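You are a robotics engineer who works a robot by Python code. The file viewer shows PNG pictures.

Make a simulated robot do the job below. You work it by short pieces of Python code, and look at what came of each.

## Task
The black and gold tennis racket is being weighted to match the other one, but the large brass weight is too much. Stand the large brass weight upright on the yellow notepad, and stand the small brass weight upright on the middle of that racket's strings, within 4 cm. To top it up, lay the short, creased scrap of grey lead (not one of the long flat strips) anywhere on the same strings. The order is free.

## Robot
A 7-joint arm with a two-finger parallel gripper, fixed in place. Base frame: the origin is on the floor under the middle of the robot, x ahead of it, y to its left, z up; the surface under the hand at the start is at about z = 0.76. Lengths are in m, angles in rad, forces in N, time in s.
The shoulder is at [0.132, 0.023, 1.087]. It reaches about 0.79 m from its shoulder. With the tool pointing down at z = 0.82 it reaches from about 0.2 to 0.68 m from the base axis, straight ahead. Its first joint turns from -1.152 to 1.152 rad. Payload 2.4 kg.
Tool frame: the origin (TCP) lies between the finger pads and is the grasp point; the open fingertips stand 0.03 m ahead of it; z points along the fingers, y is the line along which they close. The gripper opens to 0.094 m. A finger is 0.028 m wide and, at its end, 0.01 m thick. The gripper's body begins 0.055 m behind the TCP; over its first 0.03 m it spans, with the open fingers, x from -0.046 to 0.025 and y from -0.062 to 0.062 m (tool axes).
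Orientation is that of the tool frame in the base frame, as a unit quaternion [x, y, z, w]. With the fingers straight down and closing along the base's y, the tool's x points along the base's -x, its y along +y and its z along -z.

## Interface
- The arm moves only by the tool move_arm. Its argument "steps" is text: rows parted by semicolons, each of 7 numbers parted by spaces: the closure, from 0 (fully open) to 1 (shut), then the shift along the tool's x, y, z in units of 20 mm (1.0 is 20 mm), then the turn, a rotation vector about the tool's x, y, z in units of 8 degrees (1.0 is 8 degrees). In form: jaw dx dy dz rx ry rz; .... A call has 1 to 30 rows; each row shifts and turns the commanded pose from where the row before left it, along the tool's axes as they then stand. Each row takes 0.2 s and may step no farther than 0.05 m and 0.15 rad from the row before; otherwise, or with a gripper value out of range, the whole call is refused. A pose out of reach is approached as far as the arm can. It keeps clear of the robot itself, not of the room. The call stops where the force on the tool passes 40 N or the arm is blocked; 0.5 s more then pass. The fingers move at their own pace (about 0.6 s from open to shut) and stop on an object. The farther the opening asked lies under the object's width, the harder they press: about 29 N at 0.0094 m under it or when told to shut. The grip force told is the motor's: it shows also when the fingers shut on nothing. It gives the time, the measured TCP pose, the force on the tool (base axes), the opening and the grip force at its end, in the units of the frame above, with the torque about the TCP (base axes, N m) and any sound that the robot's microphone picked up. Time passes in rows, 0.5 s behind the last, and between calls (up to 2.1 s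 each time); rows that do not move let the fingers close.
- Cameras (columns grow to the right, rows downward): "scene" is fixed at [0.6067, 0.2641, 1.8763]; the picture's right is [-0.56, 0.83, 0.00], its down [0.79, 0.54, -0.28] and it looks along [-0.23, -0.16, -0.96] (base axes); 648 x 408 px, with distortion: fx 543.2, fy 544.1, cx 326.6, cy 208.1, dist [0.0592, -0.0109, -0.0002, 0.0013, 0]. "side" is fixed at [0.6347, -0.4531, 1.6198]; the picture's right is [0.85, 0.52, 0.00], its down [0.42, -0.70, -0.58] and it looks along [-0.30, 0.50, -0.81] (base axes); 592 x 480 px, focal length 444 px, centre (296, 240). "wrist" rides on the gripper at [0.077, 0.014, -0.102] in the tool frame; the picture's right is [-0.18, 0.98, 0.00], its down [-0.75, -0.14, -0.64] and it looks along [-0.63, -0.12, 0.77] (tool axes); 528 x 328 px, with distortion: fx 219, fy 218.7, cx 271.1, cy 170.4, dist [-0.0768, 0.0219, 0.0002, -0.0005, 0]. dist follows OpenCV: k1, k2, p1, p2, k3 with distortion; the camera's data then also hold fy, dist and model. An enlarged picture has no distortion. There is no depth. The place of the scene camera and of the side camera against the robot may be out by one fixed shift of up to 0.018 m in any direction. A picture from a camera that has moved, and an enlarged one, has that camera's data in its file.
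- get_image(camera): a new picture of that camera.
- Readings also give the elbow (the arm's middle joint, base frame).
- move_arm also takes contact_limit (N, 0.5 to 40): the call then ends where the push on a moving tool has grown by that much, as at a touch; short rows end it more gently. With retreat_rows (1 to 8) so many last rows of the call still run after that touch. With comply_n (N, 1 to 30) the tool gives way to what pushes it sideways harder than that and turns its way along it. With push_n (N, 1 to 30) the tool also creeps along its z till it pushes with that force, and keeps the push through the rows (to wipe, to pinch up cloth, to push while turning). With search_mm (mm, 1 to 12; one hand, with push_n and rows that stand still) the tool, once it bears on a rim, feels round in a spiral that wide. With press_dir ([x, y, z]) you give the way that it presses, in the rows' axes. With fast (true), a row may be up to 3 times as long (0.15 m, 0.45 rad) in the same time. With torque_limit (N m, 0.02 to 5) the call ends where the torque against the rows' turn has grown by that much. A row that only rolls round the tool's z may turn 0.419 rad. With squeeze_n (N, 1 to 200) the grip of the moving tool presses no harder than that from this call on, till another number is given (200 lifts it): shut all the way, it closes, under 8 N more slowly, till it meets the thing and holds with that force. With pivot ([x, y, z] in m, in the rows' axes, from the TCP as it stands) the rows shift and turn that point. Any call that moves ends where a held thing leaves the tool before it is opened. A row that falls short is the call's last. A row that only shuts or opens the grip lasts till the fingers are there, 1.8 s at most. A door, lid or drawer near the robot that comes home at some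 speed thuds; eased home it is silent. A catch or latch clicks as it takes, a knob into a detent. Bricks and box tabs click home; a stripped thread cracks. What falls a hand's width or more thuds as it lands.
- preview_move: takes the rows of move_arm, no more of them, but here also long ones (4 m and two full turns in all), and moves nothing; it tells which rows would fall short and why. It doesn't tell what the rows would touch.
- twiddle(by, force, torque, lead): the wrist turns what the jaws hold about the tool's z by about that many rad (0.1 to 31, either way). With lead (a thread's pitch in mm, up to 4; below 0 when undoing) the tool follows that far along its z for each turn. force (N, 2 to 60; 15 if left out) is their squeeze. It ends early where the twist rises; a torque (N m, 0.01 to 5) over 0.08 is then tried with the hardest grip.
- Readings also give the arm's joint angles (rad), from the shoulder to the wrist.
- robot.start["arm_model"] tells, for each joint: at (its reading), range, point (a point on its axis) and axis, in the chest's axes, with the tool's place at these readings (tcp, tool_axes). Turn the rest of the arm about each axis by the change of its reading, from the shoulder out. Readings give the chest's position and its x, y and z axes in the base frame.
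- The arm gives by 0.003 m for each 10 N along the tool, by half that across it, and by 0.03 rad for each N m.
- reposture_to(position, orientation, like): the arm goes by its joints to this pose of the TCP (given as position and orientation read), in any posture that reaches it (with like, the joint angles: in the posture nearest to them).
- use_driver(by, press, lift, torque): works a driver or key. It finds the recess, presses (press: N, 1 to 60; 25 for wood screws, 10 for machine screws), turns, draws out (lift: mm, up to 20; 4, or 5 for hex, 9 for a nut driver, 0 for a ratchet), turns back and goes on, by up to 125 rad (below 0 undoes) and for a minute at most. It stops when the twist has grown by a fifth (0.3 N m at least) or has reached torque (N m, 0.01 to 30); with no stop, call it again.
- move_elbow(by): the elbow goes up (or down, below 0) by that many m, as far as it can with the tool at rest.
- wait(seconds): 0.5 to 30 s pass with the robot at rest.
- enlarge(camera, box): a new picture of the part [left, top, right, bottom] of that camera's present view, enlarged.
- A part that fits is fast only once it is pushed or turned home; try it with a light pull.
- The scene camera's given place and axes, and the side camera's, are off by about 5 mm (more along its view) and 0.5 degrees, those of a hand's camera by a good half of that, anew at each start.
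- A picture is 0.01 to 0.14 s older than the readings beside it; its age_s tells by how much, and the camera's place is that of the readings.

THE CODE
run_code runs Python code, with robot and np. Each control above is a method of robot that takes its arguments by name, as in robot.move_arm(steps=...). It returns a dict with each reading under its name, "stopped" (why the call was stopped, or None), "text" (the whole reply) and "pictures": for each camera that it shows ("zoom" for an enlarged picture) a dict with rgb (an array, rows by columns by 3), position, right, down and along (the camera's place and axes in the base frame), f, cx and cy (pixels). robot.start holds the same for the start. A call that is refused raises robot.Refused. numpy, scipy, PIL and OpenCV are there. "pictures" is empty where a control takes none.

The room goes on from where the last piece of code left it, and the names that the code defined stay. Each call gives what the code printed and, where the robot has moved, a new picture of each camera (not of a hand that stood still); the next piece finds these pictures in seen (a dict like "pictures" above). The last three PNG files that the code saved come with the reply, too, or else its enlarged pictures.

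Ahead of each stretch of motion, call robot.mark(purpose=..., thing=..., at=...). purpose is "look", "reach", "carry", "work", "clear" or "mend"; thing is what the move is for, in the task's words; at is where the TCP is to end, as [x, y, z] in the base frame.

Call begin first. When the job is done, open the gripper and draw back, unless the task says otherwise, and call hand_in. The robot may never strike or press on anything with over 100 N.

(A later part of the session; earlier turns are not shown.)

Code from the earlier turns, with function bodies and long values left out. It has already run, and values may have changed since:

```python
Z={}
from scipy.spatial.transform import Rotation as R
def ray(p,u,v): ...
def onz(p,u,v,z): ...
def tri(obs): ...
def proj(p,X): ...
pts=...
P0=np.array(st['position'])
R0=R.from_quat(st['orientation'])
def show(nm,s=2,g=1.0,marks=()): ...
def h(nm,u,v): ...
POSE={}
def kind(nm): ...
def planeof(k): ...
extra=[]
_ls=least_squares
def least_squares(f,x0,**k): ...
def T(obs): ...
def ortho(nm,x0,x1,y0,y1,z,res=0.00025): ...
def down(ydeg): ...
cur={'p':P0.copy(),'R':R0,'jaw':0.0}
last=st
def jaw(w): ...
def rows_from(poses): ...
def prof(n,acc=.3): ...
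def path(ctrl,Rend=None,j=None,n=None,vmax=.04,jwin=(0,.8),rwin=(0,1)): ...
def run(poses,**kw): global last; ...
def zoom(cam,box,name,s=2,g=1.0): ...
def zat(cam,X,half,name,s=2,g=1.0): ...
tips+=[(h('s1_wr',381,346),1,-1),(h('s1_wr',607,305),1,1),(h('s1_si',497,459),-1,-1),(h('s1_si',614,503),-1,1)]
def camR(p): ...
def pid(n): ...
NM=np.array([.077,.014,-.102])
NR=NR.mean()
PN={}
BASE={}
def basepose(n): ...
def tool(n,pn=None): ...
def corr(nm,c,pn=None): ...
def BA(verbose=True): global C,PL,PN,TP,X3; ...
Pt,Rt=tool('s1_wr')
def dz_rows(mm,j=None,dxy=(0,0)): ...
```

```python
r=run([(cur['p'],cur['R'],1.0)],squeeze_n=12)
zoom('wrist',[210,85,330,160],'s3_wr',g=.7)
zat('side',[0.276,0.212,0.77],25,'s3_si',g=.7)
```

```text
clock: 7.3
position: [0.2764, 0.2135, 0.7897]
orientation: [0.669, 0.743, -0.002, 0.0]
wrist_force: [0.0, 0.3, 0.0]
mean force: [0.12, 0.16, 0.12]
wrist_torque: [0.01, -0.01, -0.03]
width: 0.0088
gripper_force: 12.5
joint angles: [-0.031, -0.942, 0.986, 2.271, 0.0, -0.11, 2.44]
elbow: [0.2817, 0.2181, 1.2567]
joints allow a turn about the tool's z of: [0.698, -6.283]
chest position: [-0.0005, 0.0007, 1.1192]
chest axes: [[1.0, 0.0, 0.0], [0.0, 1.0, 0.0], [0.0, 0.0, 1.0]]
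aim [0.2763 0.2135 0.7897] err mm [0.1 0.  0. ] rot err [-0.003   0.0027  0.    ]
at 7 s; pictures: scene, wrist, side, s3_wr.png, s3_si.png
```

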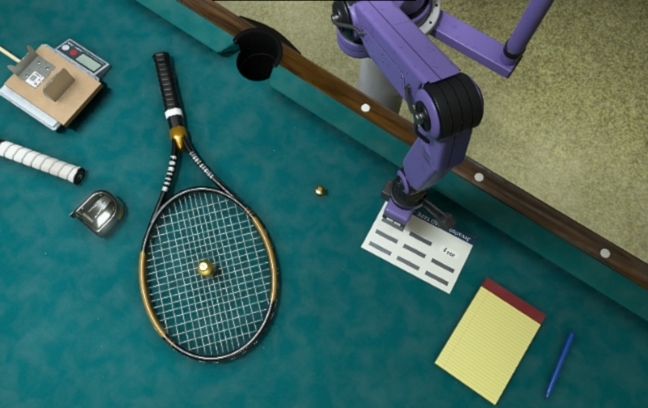

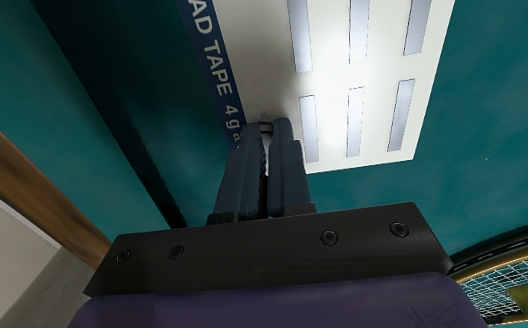

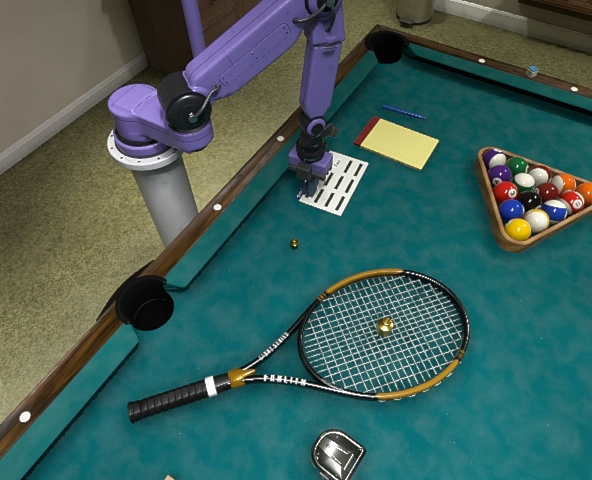

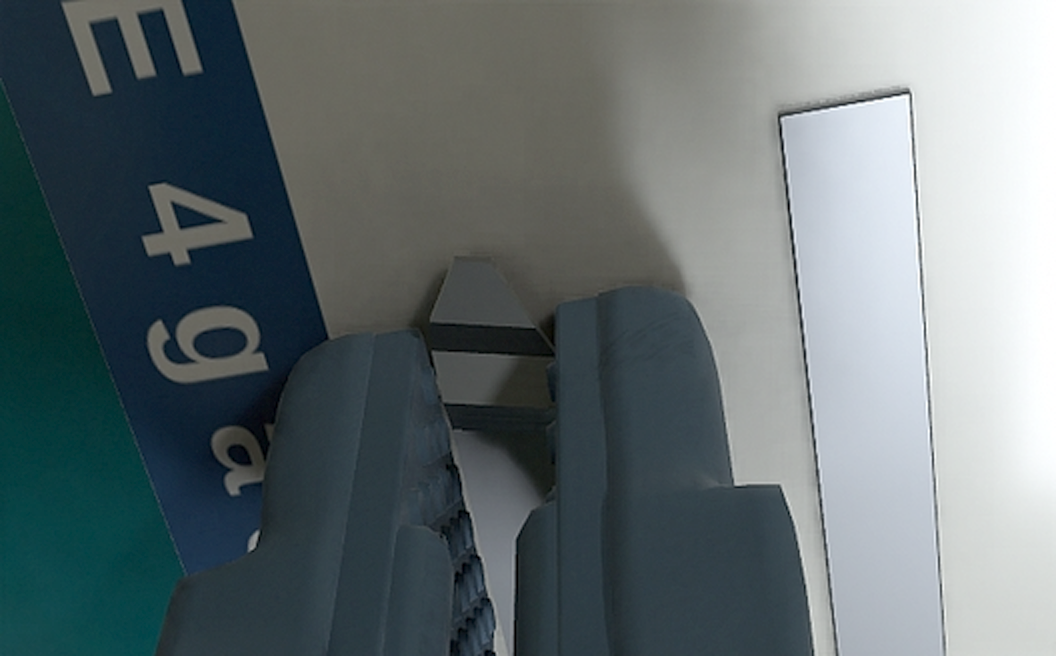

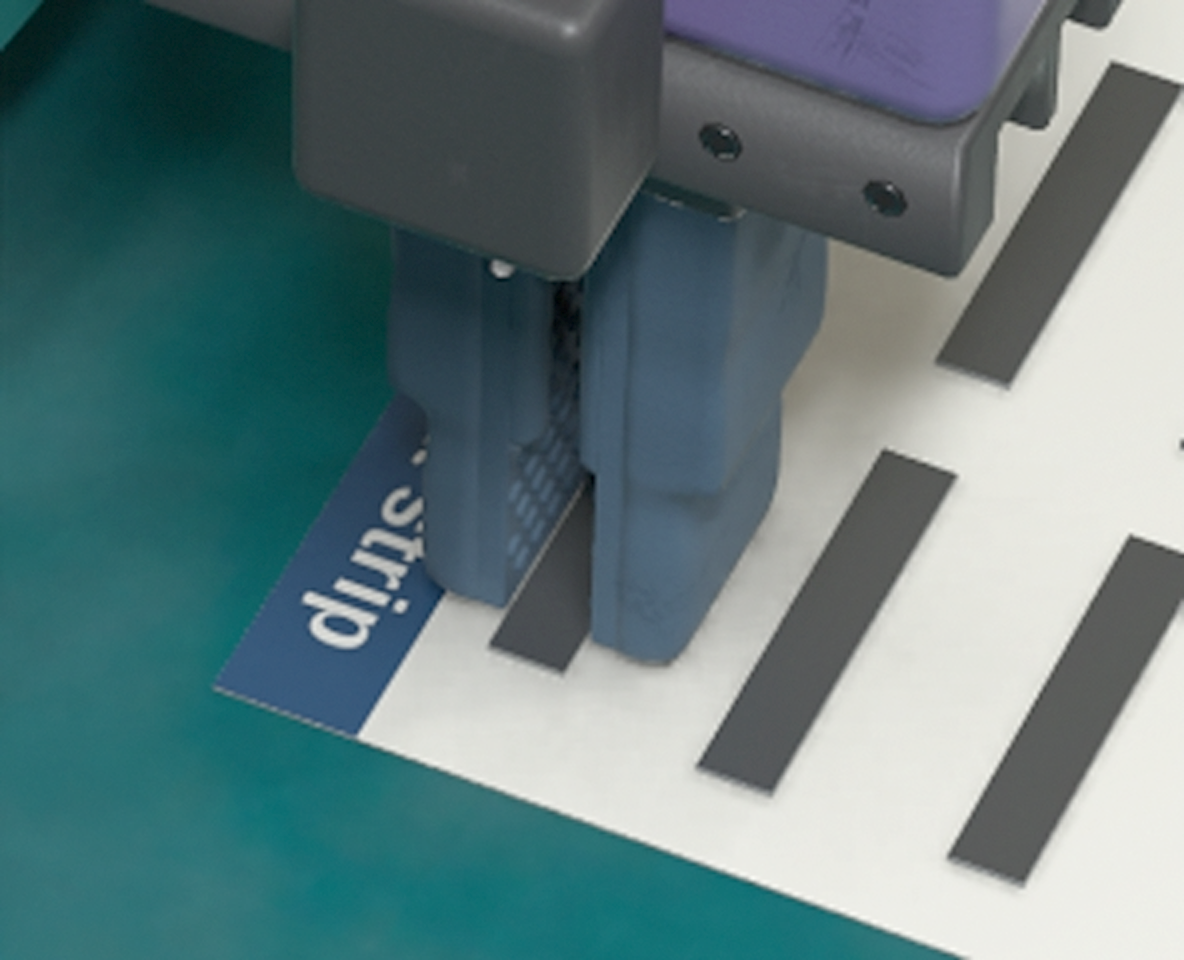

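```python
D=np.array([0.570,0.020,0.805]);p=cur['p']
ps=path([[p[0],p[1],0.875],[(p[0]+D[0])/2,(p[1]+D[1])/2,0.885],[D[0],D[1],0.875],[D[0],D[1],0.822]],vmax=.035)
print(len(ps),robot.preview_move(steps=rows_from(ps))['text'])
robot.mark(purpose='carry',thing='short, creased scrap of grey lead',at=D.tolist())
run(ps)
zoom('wrist',[180,70,380,195],'s4_wr',g=.7)
zat('side',[0.58,0.0,0.79],45,'s4_si',g=.7)
zoom('side',[285,140,385,225],'card2_si',s=1)
```

```text
18 every row is in reach
clock: 11.2
position: [0.5704, 0.0213, 0.8242]
orientation: [0.669, 0.743, -0.002, 0.0]
wrist_force: [-0.9, -0.4, -0.9]
wrist_torque: [-0.03, 0.03, -0.03]
width: 0.0088
gripper_force: 13.1
joint angles: [0.291, -0.428, 1.101, 1.438, -0.005, 0.607, 1.606]
elbow: [0.3967, -0.0001, 1.227]
joints allow a turn about the tool's z of: [1.396, -4.712]
chest position: [-0.0005, 0.0007, 1.1192]
chest axes: [[1.0, 0.0, 0.0], [0.0, 1.0, 0.0], [0.0, 0.0, 1.0]]
aim [0.57  0.02  0.822] err mm [0.4 1.3 2.2] rot err [-0.003   0.0027  0.    ]
at 11 s; pictures: scene, wrist, side, s4_wr.png, s4_si.png, card2_si.png
```

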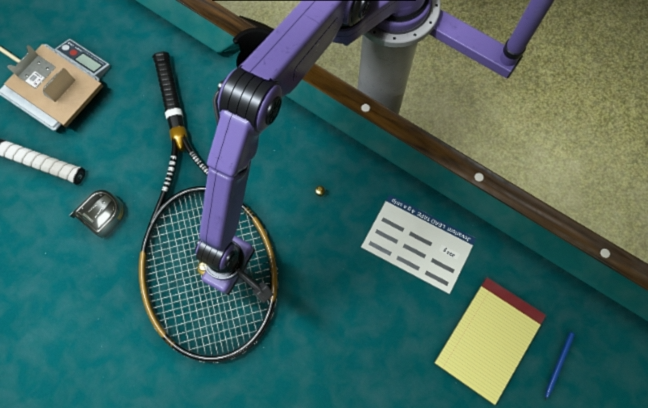

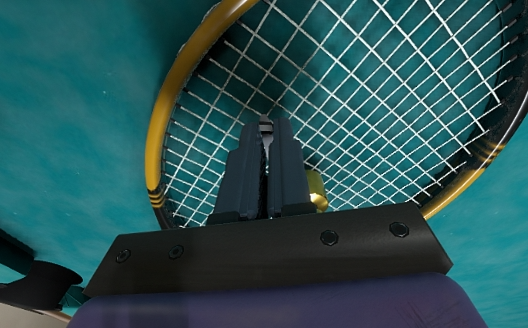

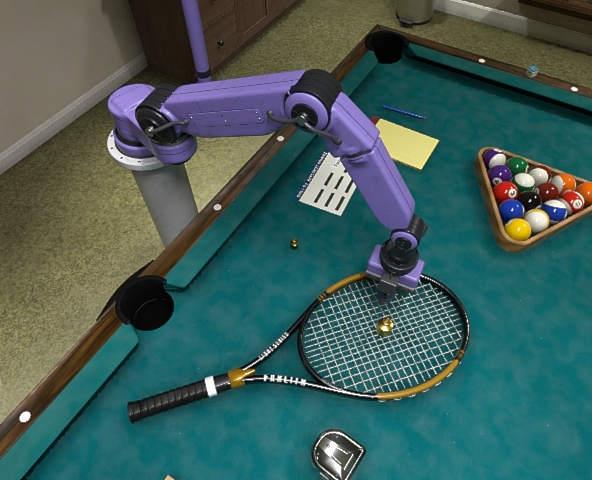

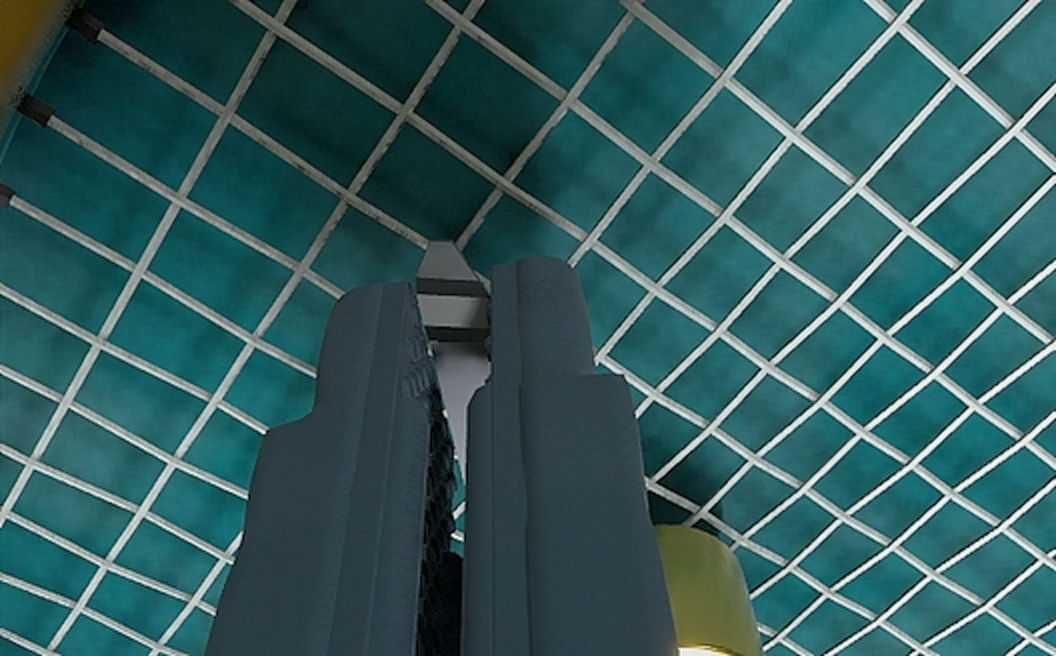

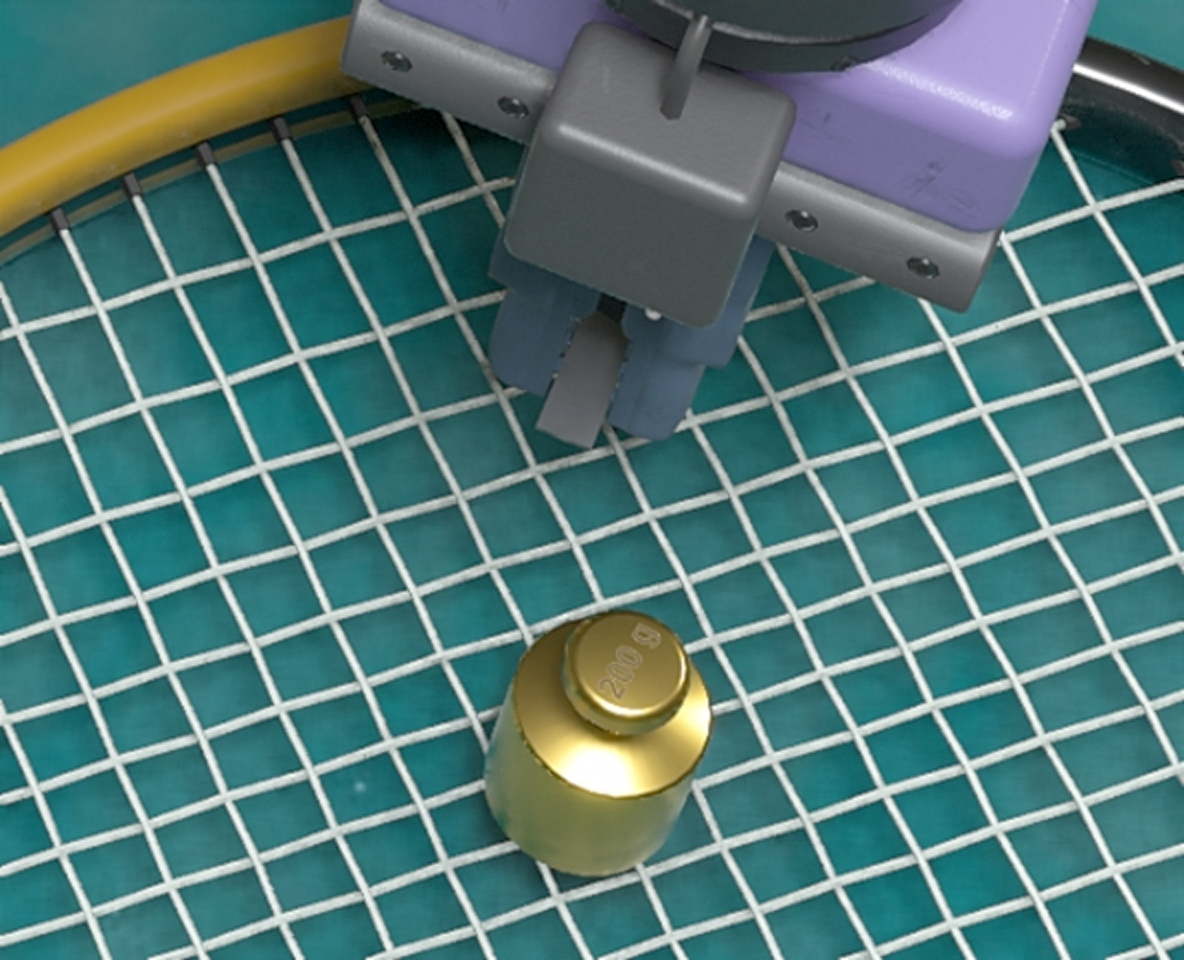

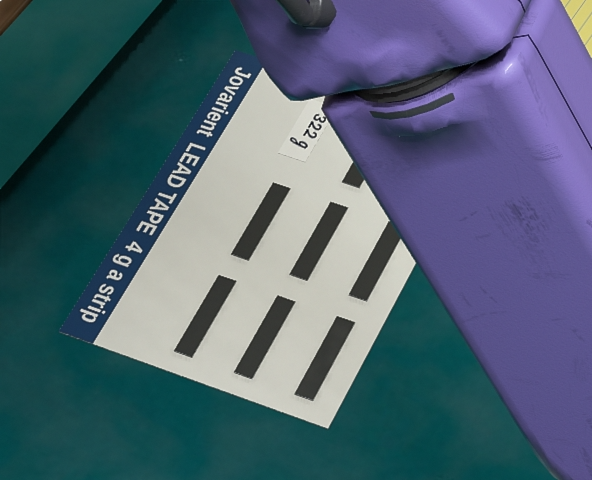

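```python
for u,v in [(98,36),(49,121),(9,200),(226,114),(180,201),(139,272),(99,343),(350,197),(301,270),(884,338),(862,432),(912,465),(754,556)]:
    X=onz(corr('s4_wr',C),u/2,v/2,0.7745);print((u,v),X,proj(corr('s4_si',C),X)*2,proj(corr('head_sc',C),X)*2)
Pt,Rt=tool('s4_wr');print(Pt)
for q in([-.02,-.0044,.029],[-.02,.0046,.029],[-.0138,.005,.0297]):print(proj(corr('s4_si',C),Pt+Rt.apply(q))*2)
```

```text
(98, 36) [0.5272 0.0604 0.7745] [446.0569  94.6931] [893.4543 394.0209]
(49, 121) [0.5175 0.0505 0.7745] [367.9557 112.6442] [888.7841 366.3789]
(9, 200) [0.5085 0.0403 0.7745] [291.701  133.4115] [883.0152 339.5058]
(226, 114) [0.5409 0.0496 0.7745] [492.9433 180.3881] [858.5947 404.7516]
(180, 201) [0.5319 0.0383 0.7745] [413.9704 206.4153] [851.0864 376.5263]
(139, 272) [0.5233 0.0283 0.7745] [340.0035 228.3799] [845.0567 350.5472]
(99, 343) [0.5141 0.0173 0.7745] [259.3699 253.0307] [838.2951 322.5249]
(350, 197) [0.5553 0.0371 0.7745] [539.8118 277.1104] [820.1562 414.6083]
(301, 270) [0.5466 0.0268 0.7745] [464.3431 300.2216] [813.9417 387.9336]
(884, 338) [0.6312 0.0093 0.7745] [902.8173 631.9307] [678.244  511.9741]
(862, 432) [ 0.6303 -0.0078  0.7745] [854.1831 714.8133] [651.328  490.1614]
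(912, 465) [ 0.6392 -0.015   0.7745] [889.0829 779.5165] [627.9197 497.0784]
(754, 556) [ 0.6153 -0.033   0.7745] [698.7979 797.2019] [629.3161 434.6526]
[0.5709 0.0212 0.8242]
[537.5259 427.3495]
[592.0666 449.4934]
[606.6036 420.4703]
at 11 s; pictures: none, as the robot has not moved
```

```python
for i,(w,s) in enumerate([((180,201),(410,212)),((139,272),(336,234)),((99,343),(256,259)),((301,270),(460,305)),((884,338),(901,636)),((862,432),(852,719)),((912,465),(886,784))]):
    pts['x%d'%i]=[h('s4_wr',*w),h('s4_si',*s)]
pts['big_top'].append(h('s4_si',628,661))
extra.append(lambda c,pl,tp,D:(pl[0]-0.7598)/.0006)
BA(False)
for k in X3:
    if k[0]=='x' or 'top' in k:print(k,X3[k])
print(tool('s4_wr')[0])
zs=np.mean([X3[k][2] for k in X3 if k[0]=='x'])+.0007
gap=tool('s4_wr')[0][2]-.03-zs;print('gap',gap)
assert .017<gap<.022
r=run(dz_rows([-4,-4,-4,-2.5,-1.5,-.8]+[-.5]*12),contact_limit=2.0)
zoom('wrist',[210,85,330,160],'s5_wr',g=.7)
zat('side',[0.57,0.02,0.78],25,'s5_si',g=.7)
```

```text
C [[ 0.0045  0.011  -0.0116 -0.0087 -0.0077  0.0083]
 [ 0.0083  0.0061  0.0009 -0.0071  0.0001  0.0019]
 [-0.0011  0.0023  0.0059  0.0056  0.0011 -0.    ]] 
planes [0.7599 0.7673 0.7598 0.7607] [0.0005 0.0006 0.0006 0.0005] tip [0.0138 0.0007 0.0297] cost 35.385555118860026
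[[ 0.0004  0.0003  0.0003 -0.0006 -0.0001  0.0006]
 [-0.0004 -0.0002 -0.0002 -0.      0.001  -0.0009]
 [-0.     -0.0002 -0.0001 -0.     -0.     -0.    ]]
small_top [0.331  0.05   0.7878]
big_top [ 0.5988 -0.0399  0.8191]
x0 [0.5317 0.0379 0.7737]
x1 [0.5231 0.0278 0.7737]
x2 [0.5139 0.0168 0.7738]
x3 [0.5464 0.0264 0.7739]
x4 [0.6312 0.0091 0.7742]
x5 [ 0.6303 -0.008   0.7742]
x6 [ 0.6392 -0.0152  0.7742]
[0.5709 0.021  0.8241]
gap 0.019443319907789358
clock: 14.1
position: [0.5688, 0.0204, 0.8027]
orientation: [0.669, 0.743, -0.002, 0.0]
wrist_force: [0.3, -0.4, 1.2]
wrist_torque: [0.0, 0.02, -0.01]
width: 0.0088
gripper_force: 12.5
joint angles: [0.284, -0.419, 1.154, 1.414, -0.007, 0.576, 1.607]
elbow: [0.402, 0.002, 1.2118]
joints allow a turn about the tool's z of: [1.396, -4.712]
chest position: [-0.0005, 0.0007, 1.1192]
chest axes: [[1.0, 0.0, 0.0], [0.0, 1.0, 0.0], [0.0, 0.0, 1.0]]
stopped in row 12: the force on the tool changed by as much as was asked; the commanded pose now lies on the row's line, as far along as the tool got
aim [0.57   0.02   0.7992] err mm [-1.2  0.4  3.5] rot err [-0.003   0.0027  0.    ]
at 14 s; pictures: scene, wrist, side, s5_wr.png, s5_si.png
```

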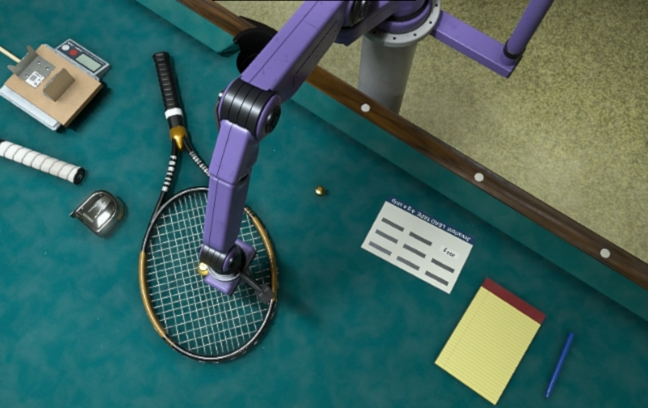

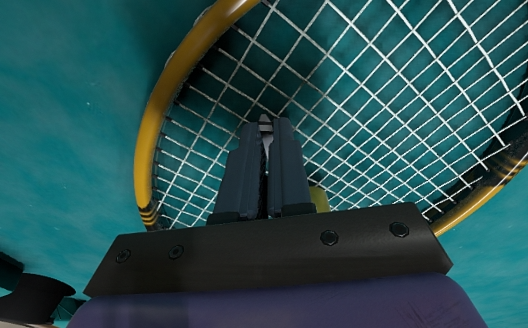

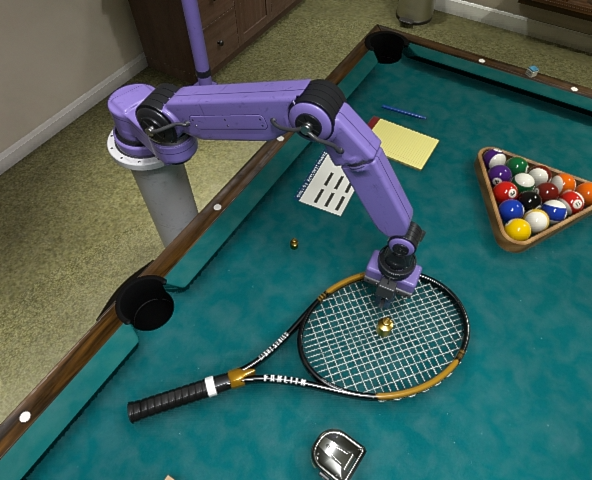

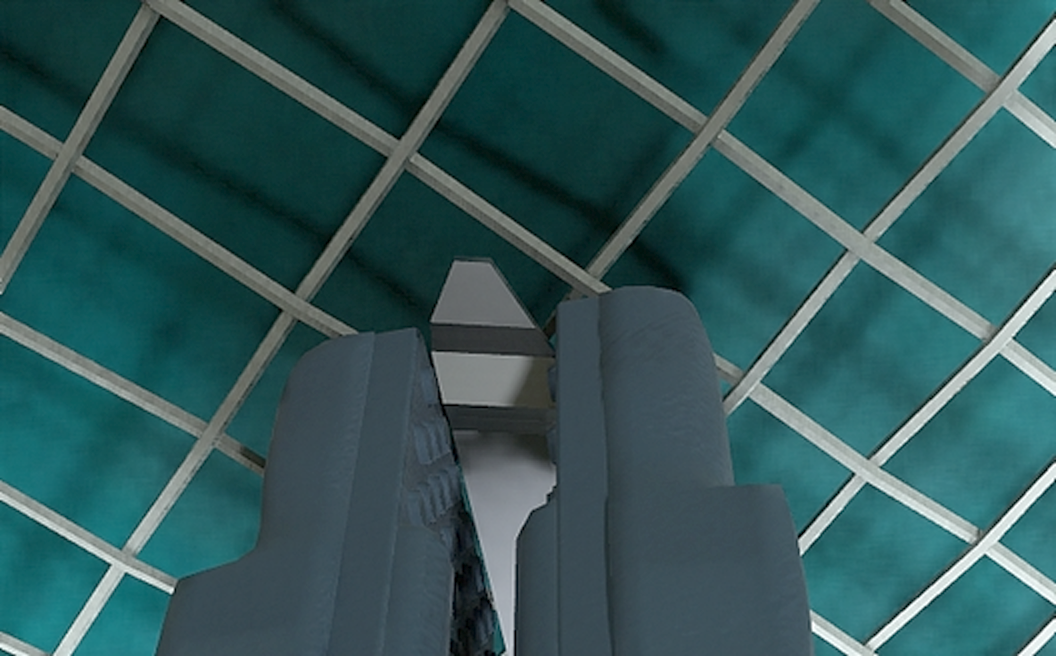

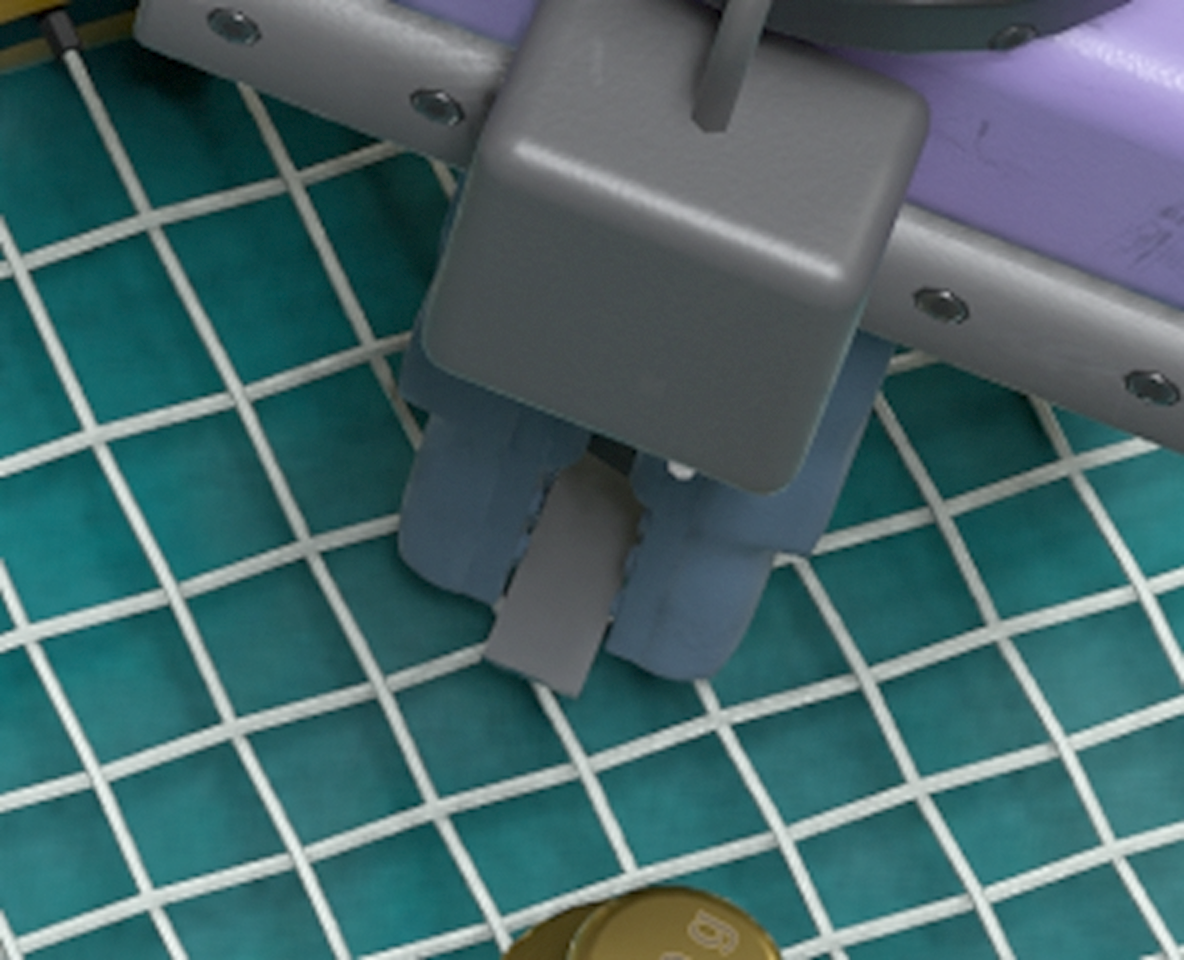

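```python
Pt,Rt=tool('s5_wr');print(Pt)
for k in ['x0','x1','x3']:print(k,proj(corr('s5_si',C),X3[k])*2,proj(corr('s5_wr',C),X3[k])*2)
for q in([-.02,-.0044,.029],[-.02,.0046,.029]):print(proj(corr('s5_si',C),Pt+Rt.apply(q))*2)
# height of the wrist camera over the strings, from the size of the grid
p4=corr('s4_wr',C);p5=corr('s5_wr',C)
obs=[(67,161),(401,158),(709,134),(294,309),(211,439),(120,564),(859,249),(746,385),(868,472),(996,340),(985,544),(1003,94)]
for u,v in obs:
    X=onz(p5,u/2,v/2,.774);print(X,proj(p4,X)*2)
```

```text
[0.57   0.0212 0.8038]
x0 [291.3072 178.4714] [-13.8239 311.2367]
x1 [159.5151 217.5332] [-87.7896 438.0812]
x3 [381.0753 344.5849] [212.8976 434.6061]
[471.8488 664.8067]
[567.0498 703.8511]
[0.5405 0.0488 0.774 ] [224.4614 117.6473]
[0.5637 0.0472 0.774 ] [401.6407 116.0944]
[0.585  0.0472 0.774 ] [564.8428 102.9852]
[0.5544 0.0365 0.774 ] [344.3557 199.6883]
[0.5462 0.0261 0.774 ] [299.3891 272.4431]
[0.5366 0.0152 0.774 ] [249.6925 343.092 ]
[0.5954 0.038  0.774 ] [645.1982 166.5   ]
[0.5873 0.0276 0.774 ] [585.8529 242.2549]
[0.5967 0.0193 0.774 ] [651.807  291.1792]
[0.6057 0.03   0.774 ] [719.0479 217.1548]
[0.6062 0.0118 0.774 ] [715.3451 331.9161]
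[0.6048 0.0485 0.774 ] [720.1243  81.1292]
at 14 s; pictures: none, as the robot has not moved
```

```python
cur['p']=np.array([0.5707,0.0212,0.8043]);p=cur['p'].copy()
robot.mark(purpose='clear',thing='short, creased scrap of grey lead',at=p.tolist())
run([(p,cur['R'],jaw(0.019))])
B=np.array([*X3['big_top'][:2],0.812])
robot.mark(purpose='reach',thing='large brass weight',at=B.tolist())
ps=path([[p[0],p[1],0.872],[B[0],B[1],0.872],[B[0],B[1],0.848]],j=jaw(0.052),n=9,jwin=(.1,.6))
run(ps)
zoom('wrist',[180,60,380,185],'b1_wr',g=.7)
zat('side',[0.59,-0.02,0.79],45,'b1_si',g=.7)
zoom('wrist',[0,0,528,328],'b1f_wr')
```

```text
clock: 14.9
position: [0.5689, 0.0204, 0.8027]
orientation: [0.669, 0.743, -0.002, 0.0]
wrist_force: [-0.4, 0.4, 0.0]
mean force: [0.05, 0.03, 0.2]
wrist_torque: [-0.01, 0.01, 0.01]
width: 0.0187
gripper_force: 0.0
joint angles: [0.284, -0.419, 1.154, 1.414, -0.007, 0.576, 1.607]
elbow: [0.402, 0.002, 1.2118]
joints allow a turn about the tool's z of: [1.396, -4.712]
chest position: [-0.0005, 0.0007, 1.1192]
chest axes: [[1.0, 0.0, 0.0], [0.0, 1.0, 0.0], [0.0, 0.0, 1.0]]
aim [0.5707 0.0212 0.8043] err mm [-1.8 -0.8 -1.6] rot err [-0.003   0.0027  0.    ]
clock: 17.1
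position: [0.5984, -0.039, 0.8477]
orientation: [0.669, 0.743, -0.001, 0.001]
wrist_force: [0.1, 0.6, 0.4]
wrist_torque: [0.03, 0.01, 0.03]
width: 0.0506
gripper_force: 0.0
joint angles: [0.326, -0.335, 1.101, 1.309, -0.005, 0.731, 1.478]
elbow: [0.3979, -0.0412, 1.2284]
joints allow a turn about the tool's z of: [1.571, -4.538]
chest position: [-0.0005, 0.0007, 1.1192]
chest axes: [[1.0, 0.0, 0.0], [0.0, 1.0, 0.0], [0.0, 0.0, 1.0]]
aim [ 0.5988 -0.0399  0.848 ] err mm [-0.4167  0.9389 -0.3   ] rot err [-0.0028 -0.0001  0.    ]
at 17 s; pictures: scene, wrist, side, b1_wr.png, b1_si.png, b1f_wr.png
```

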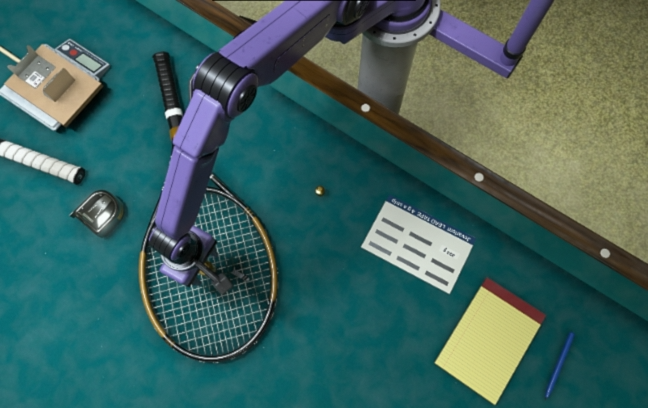

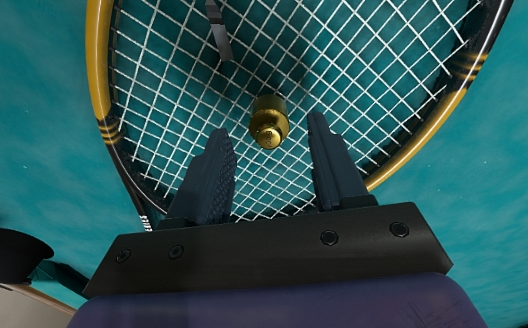

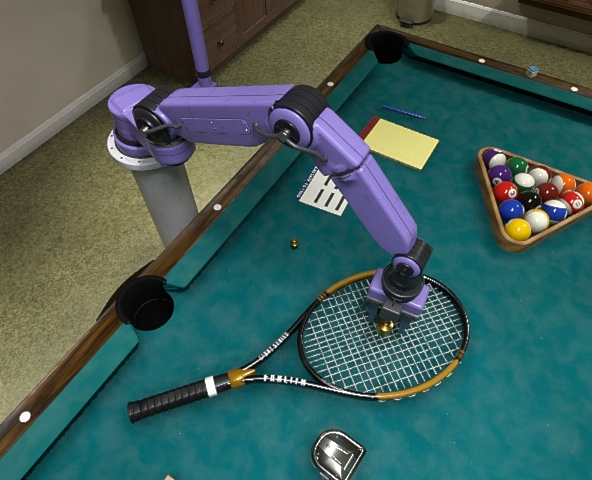

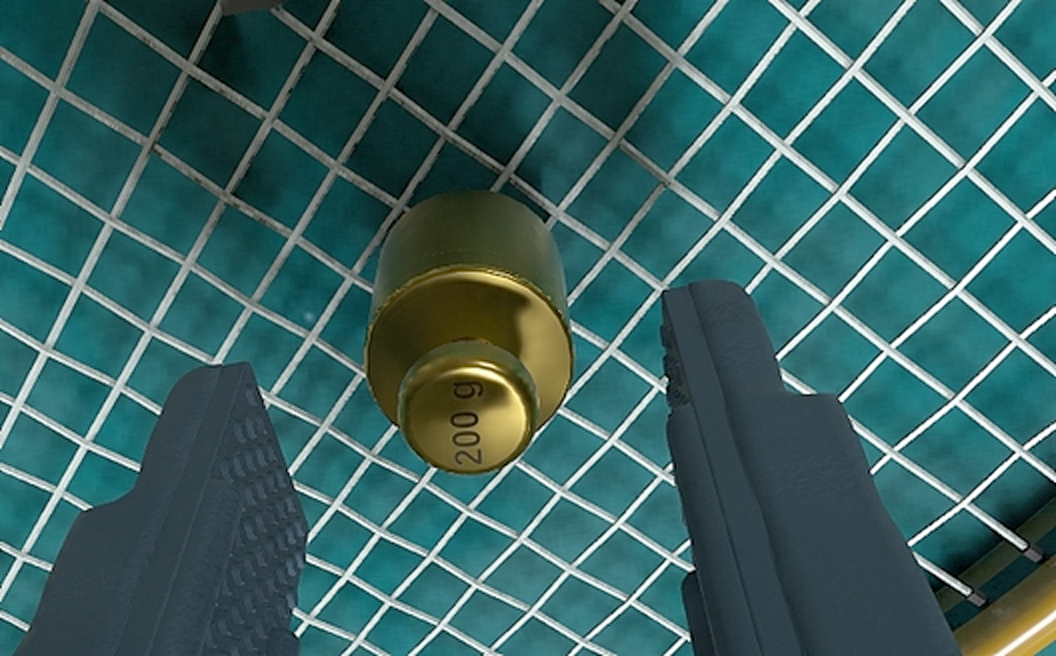

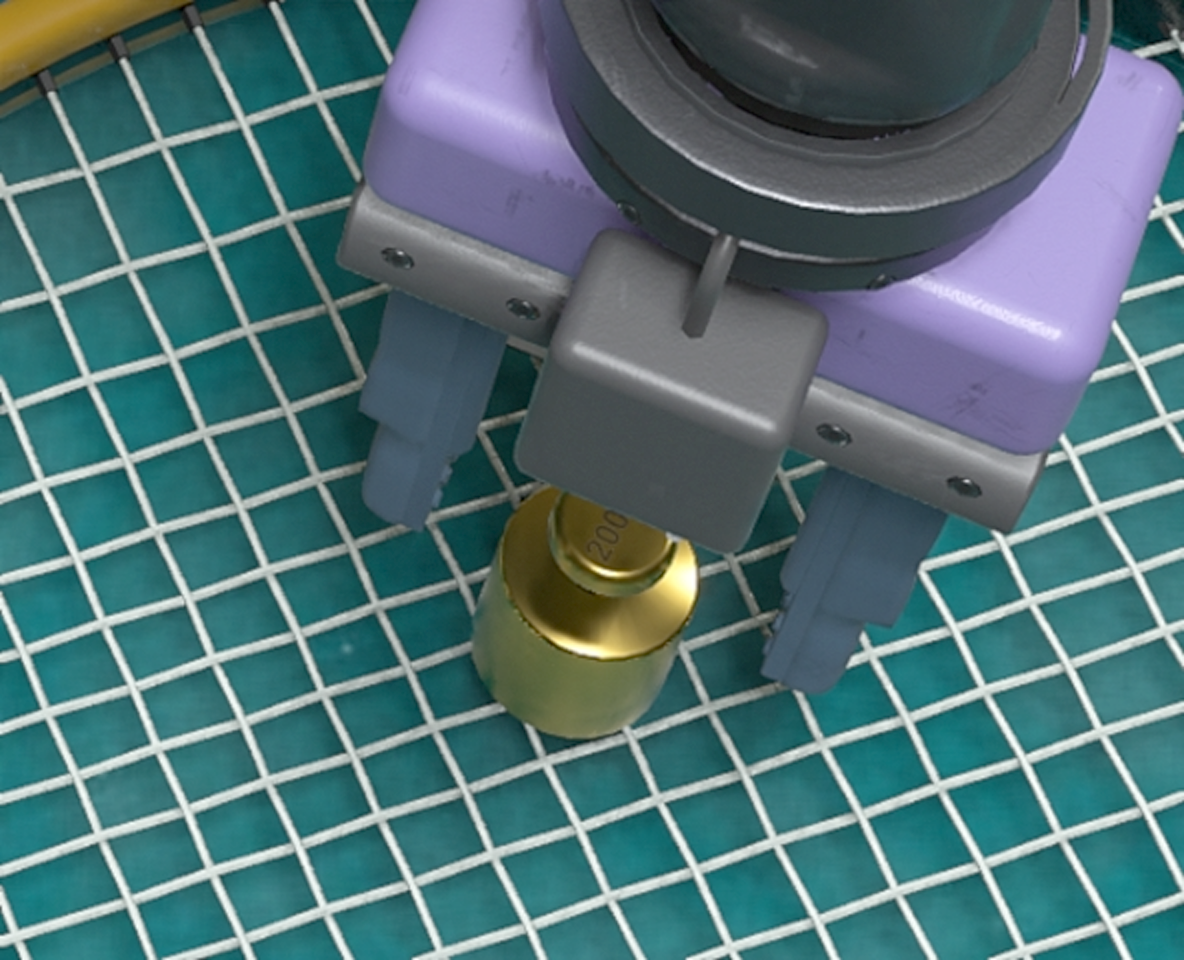

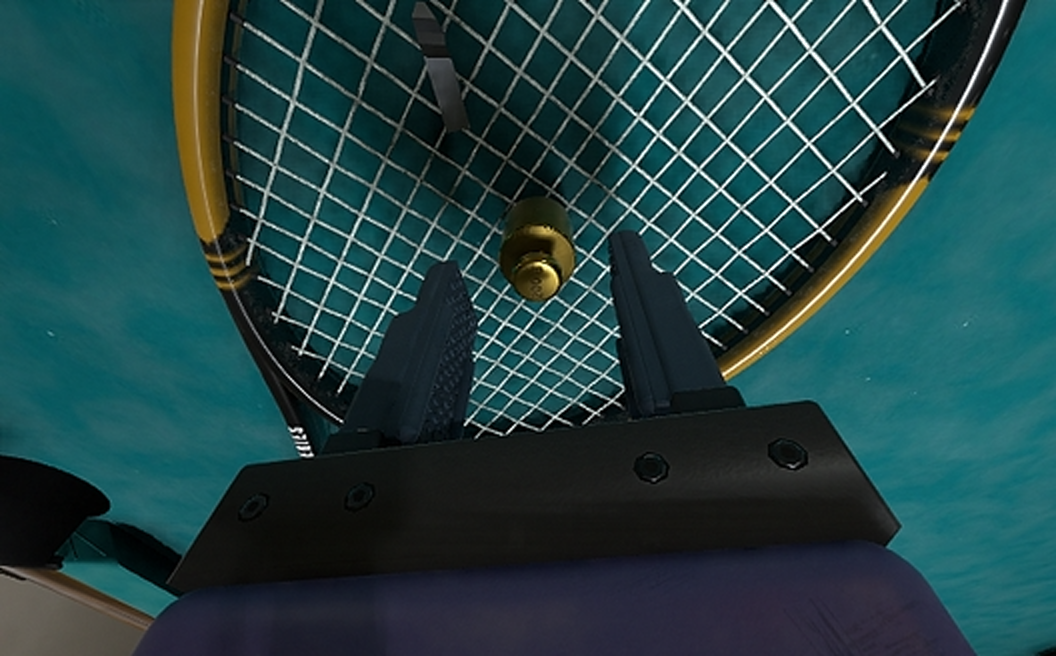

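```python
pts['big_top'].append(h('b1_wr',468,422))
tips+=[(h('b1_si',418,532),-1,-1),(h('b1_si',760,672),-1,1)]
BA(False)
Pt,Rt=tool('b1_wr');off=X3['big_top']-Pt;print(Pt,X3['big_top'],off)
assert np.linalg.norm(off[:2])<.004
cur['p']=Pt.copy()
B=np.array([*X3['big_top'][:2],0.8115])
run(path([B],n=4,j=jaw(.042)))
r=run([(cur['p'],cur['R'],1.0)],squeeze_n=20)
zoom('wrist',[180,80,380,205],'b2_wr',g=.7)
zat('side',[0.598,-0.04,0.79],35,'b2_si',g=.7)
```

```text
C [[ 0.0045  0.0109 -0.0127 -0.0084 -0.0073  0.0084]
 [ 0.0083  0.0067 -0.0003 -0.0068  0.0005  0.002 ]
 [-0.0011  0.0023  0.006   0.0056  0.0013 -0.0001]] 
planes [0.7599 0.7674 0.7599 0.7608] [0.0005 0.0006 0.0006 0.0005] tip [0.0138 0.0007 0.0297] cost 36.32055086953905
[[ 0.0004  0.0003  0.     -0.0004 -0.0001  0.0007]
 [-0.0005 -0.0001 -0.0002  0.      0.0011 -0.0009]
 [-0.0003 -0.0001 -0.     -0.      0.0001 -0.    ]
 [ 0.0003 -0.0002  0.0001 -0.     -0.0001  0.0001]]
[ 0.5988 -0.0392  0.8485] [ 0.5985 -0.0395  0.8188] [-0.0004 -0.0003 -0.0297]
clock: 18.2
position: [0.5956, -0.0412, 0.8113]
orientation: [0.669, 0.743, -0.001, 0.001]
wrist_force: [-0.6, 0.2, 0.4]
wrist_torque: [0.02, -0.03, 0.01]
width: 0.0413
gripper_force: 0.1
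joint angles: [0.318, -0.321, 1.197, 1.267, -0.005, 0.677, 1.475]
elbow: [0.4076, -0.0397, 1.2029]
joints allow a turn about the tool's z of: [1.571, -4.538]
chest position: [-0.0005, 0.0007, 1.1192]
chest axes: [[1.0, 0.0, 0.0], [0.0, 1.0, 0.0], [0.0, 0.0, 1.0]]
aim [ 0.5985 -0.0395  0.8115] err mm [-2.882  -1.7457 -0.2   ] rot err [-0.0028 -0.0001  0.    ]
clock: 19.7
position: [0.5958, -0.0412, 0.8113]
orientation: [0.669, 0.743, -0.001, 0.001]
wrist_force: [0.1, -0.6, 0.3]
mean force: [0.21, 0.23, 0.02]
wrist_torque: [0.03, 0.02, 0.03]
width: 0.0297
gripper_force: 17.5
joint angles: [0.318, -0.321, 1.197, 1.267, -0.005, 0.677, 1.475]
elbow: [0.4076, -0.0397, 1.2029]
joints allow a turn about the tool's z of: [1.571, -4.538]
chest position: [-0.0005, 0.0007, 1.1192]
chest axes: [[1.0, 0.0, 0.0], [0.0, 1.0, 0.0], [0.0, 0.0, 1.0]]
aim [ 0.5985 -0.0395  0.8115] err mm [-2.682  -1.7457 -0.2   ] rot err [-0.0028 -0.0001  0.    ]
at 20 s; pictures: scene, wrist, side, b2_wr.png, b2_si.png
```

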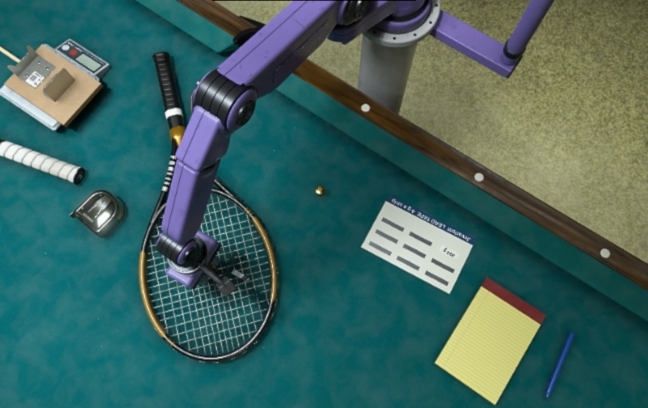

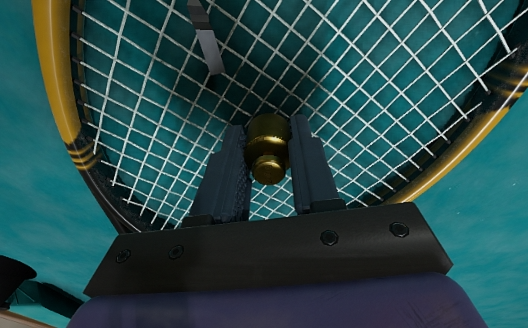

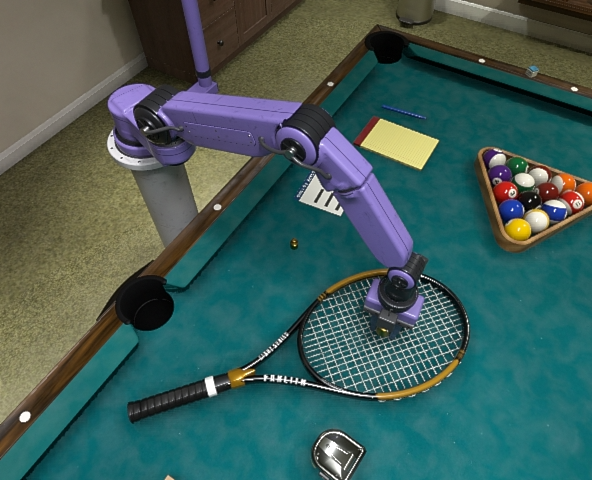

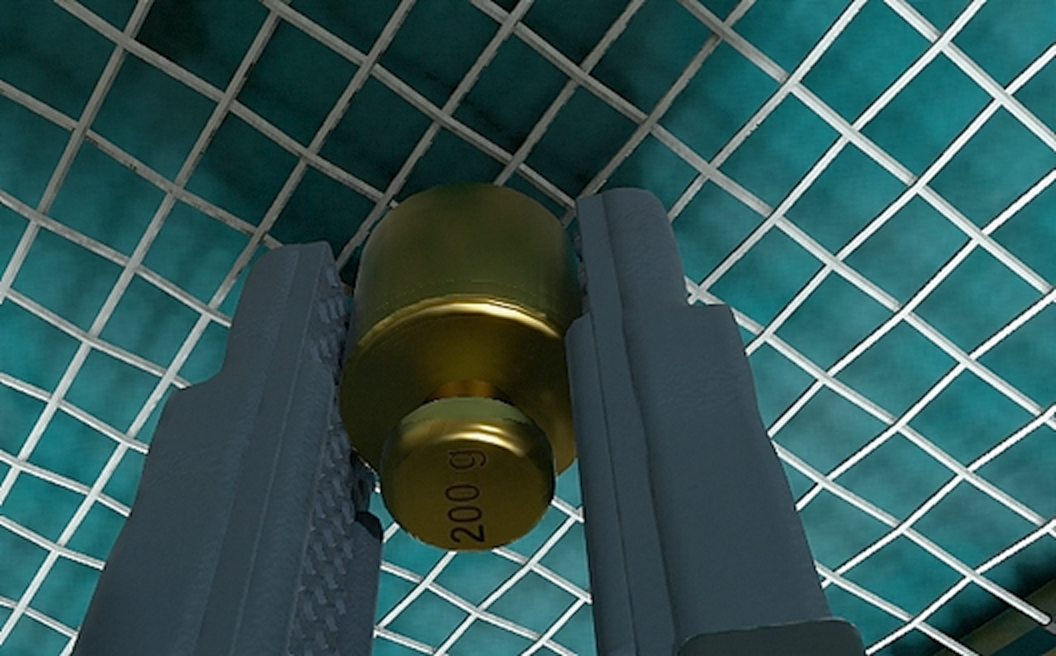

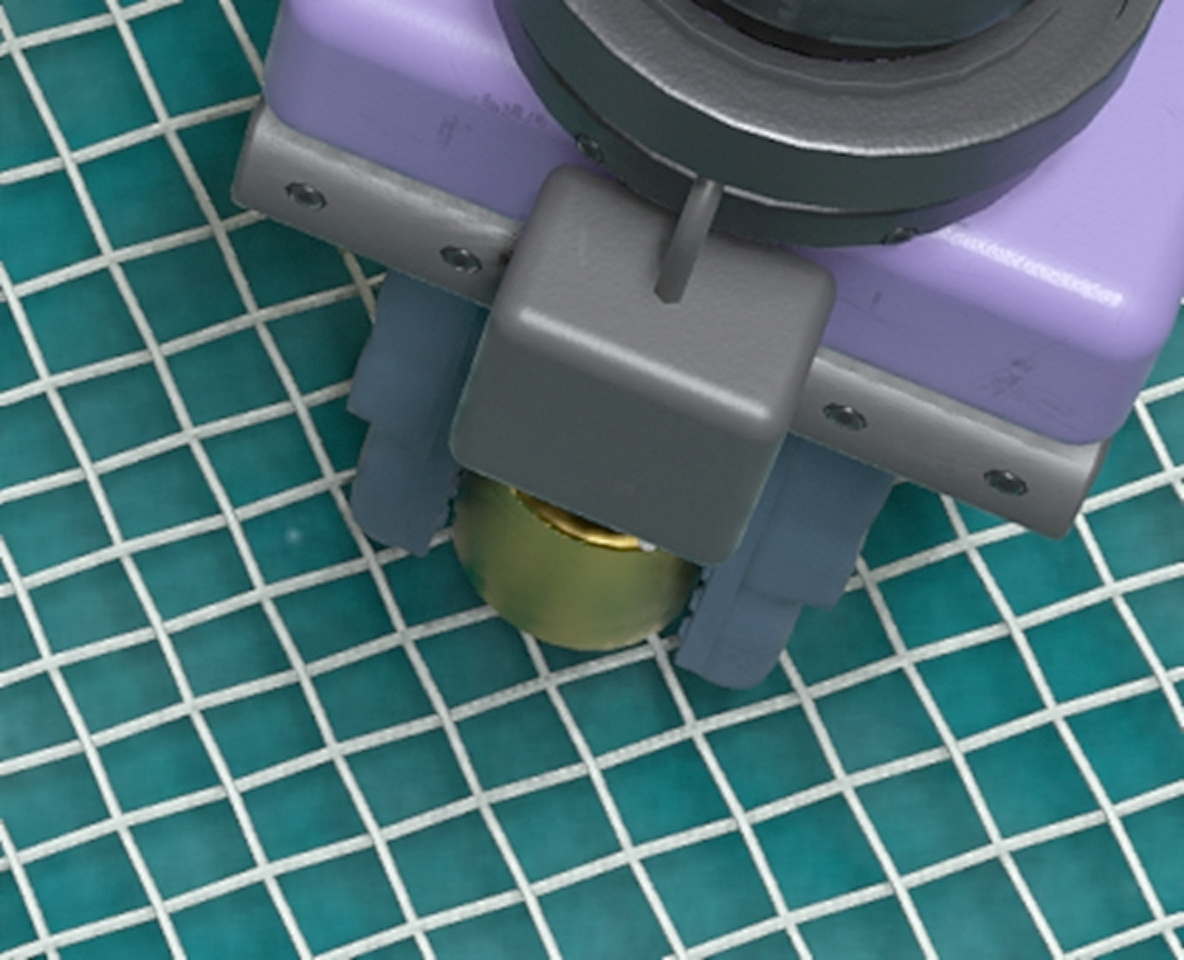

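```python
D=np.array([0.398,0.492,0.8044]);p=cur['p']
ps=path([[p[0],p[1],0.878],[(p[0]+D[0])/2,(p[1]+D[1])/2,0.885],[D[0],D[1],0.87],[D[0],D[1],0.820]],vmax=.04)
print(len(ps),robot.preview_move(steps=rows_from(ps+[(D,cur['R'],1)]))['text'])
robot.mark(purpose='carry',thing='large brass weight',at=D.tolist())
run(ps)
zoom('wrist',[180,80,380,205],'b3_wr',g=.8)
zat('side',[0.398,0.492,0.79],35,'b3_si',g=.8)
```

```text
23 every row is in reach
clock: 24.8
position: [0.3954, 0.4912, 0.8174]
orientation: [0.669, 0.743, -0.001, 0.001]
wrist_force: [-0.3, -0.3, -2.7]
wrist_torque: [0.01, 0.03, 0.0]
width: 0.0297
gripper_force: 17.6
joint angles: [-0.517, -0.475, 1.309, 0.97, -0.003, 0.867, 2.459]
elbow: [0.2753, 0.3089, 1.1715]
joints allow a turn about the tool's z of: [0.524, -5.411]
chest position: [-0.0005, 0.0007, 1.1192]
chest axes: [[1.0, 0.0, 0.0], [0.0, 1.0, 0.0], [0.0, 0.0, 1.0]]
aim [0.398 0.492 0.82 ] err mm [-2.6 -0.8 -2.6] rot err [-0.0028 -0.0001  0.    ]
at 25 s; pictures: scene, wrist, side, b3_wr.png, b3_si.png
```

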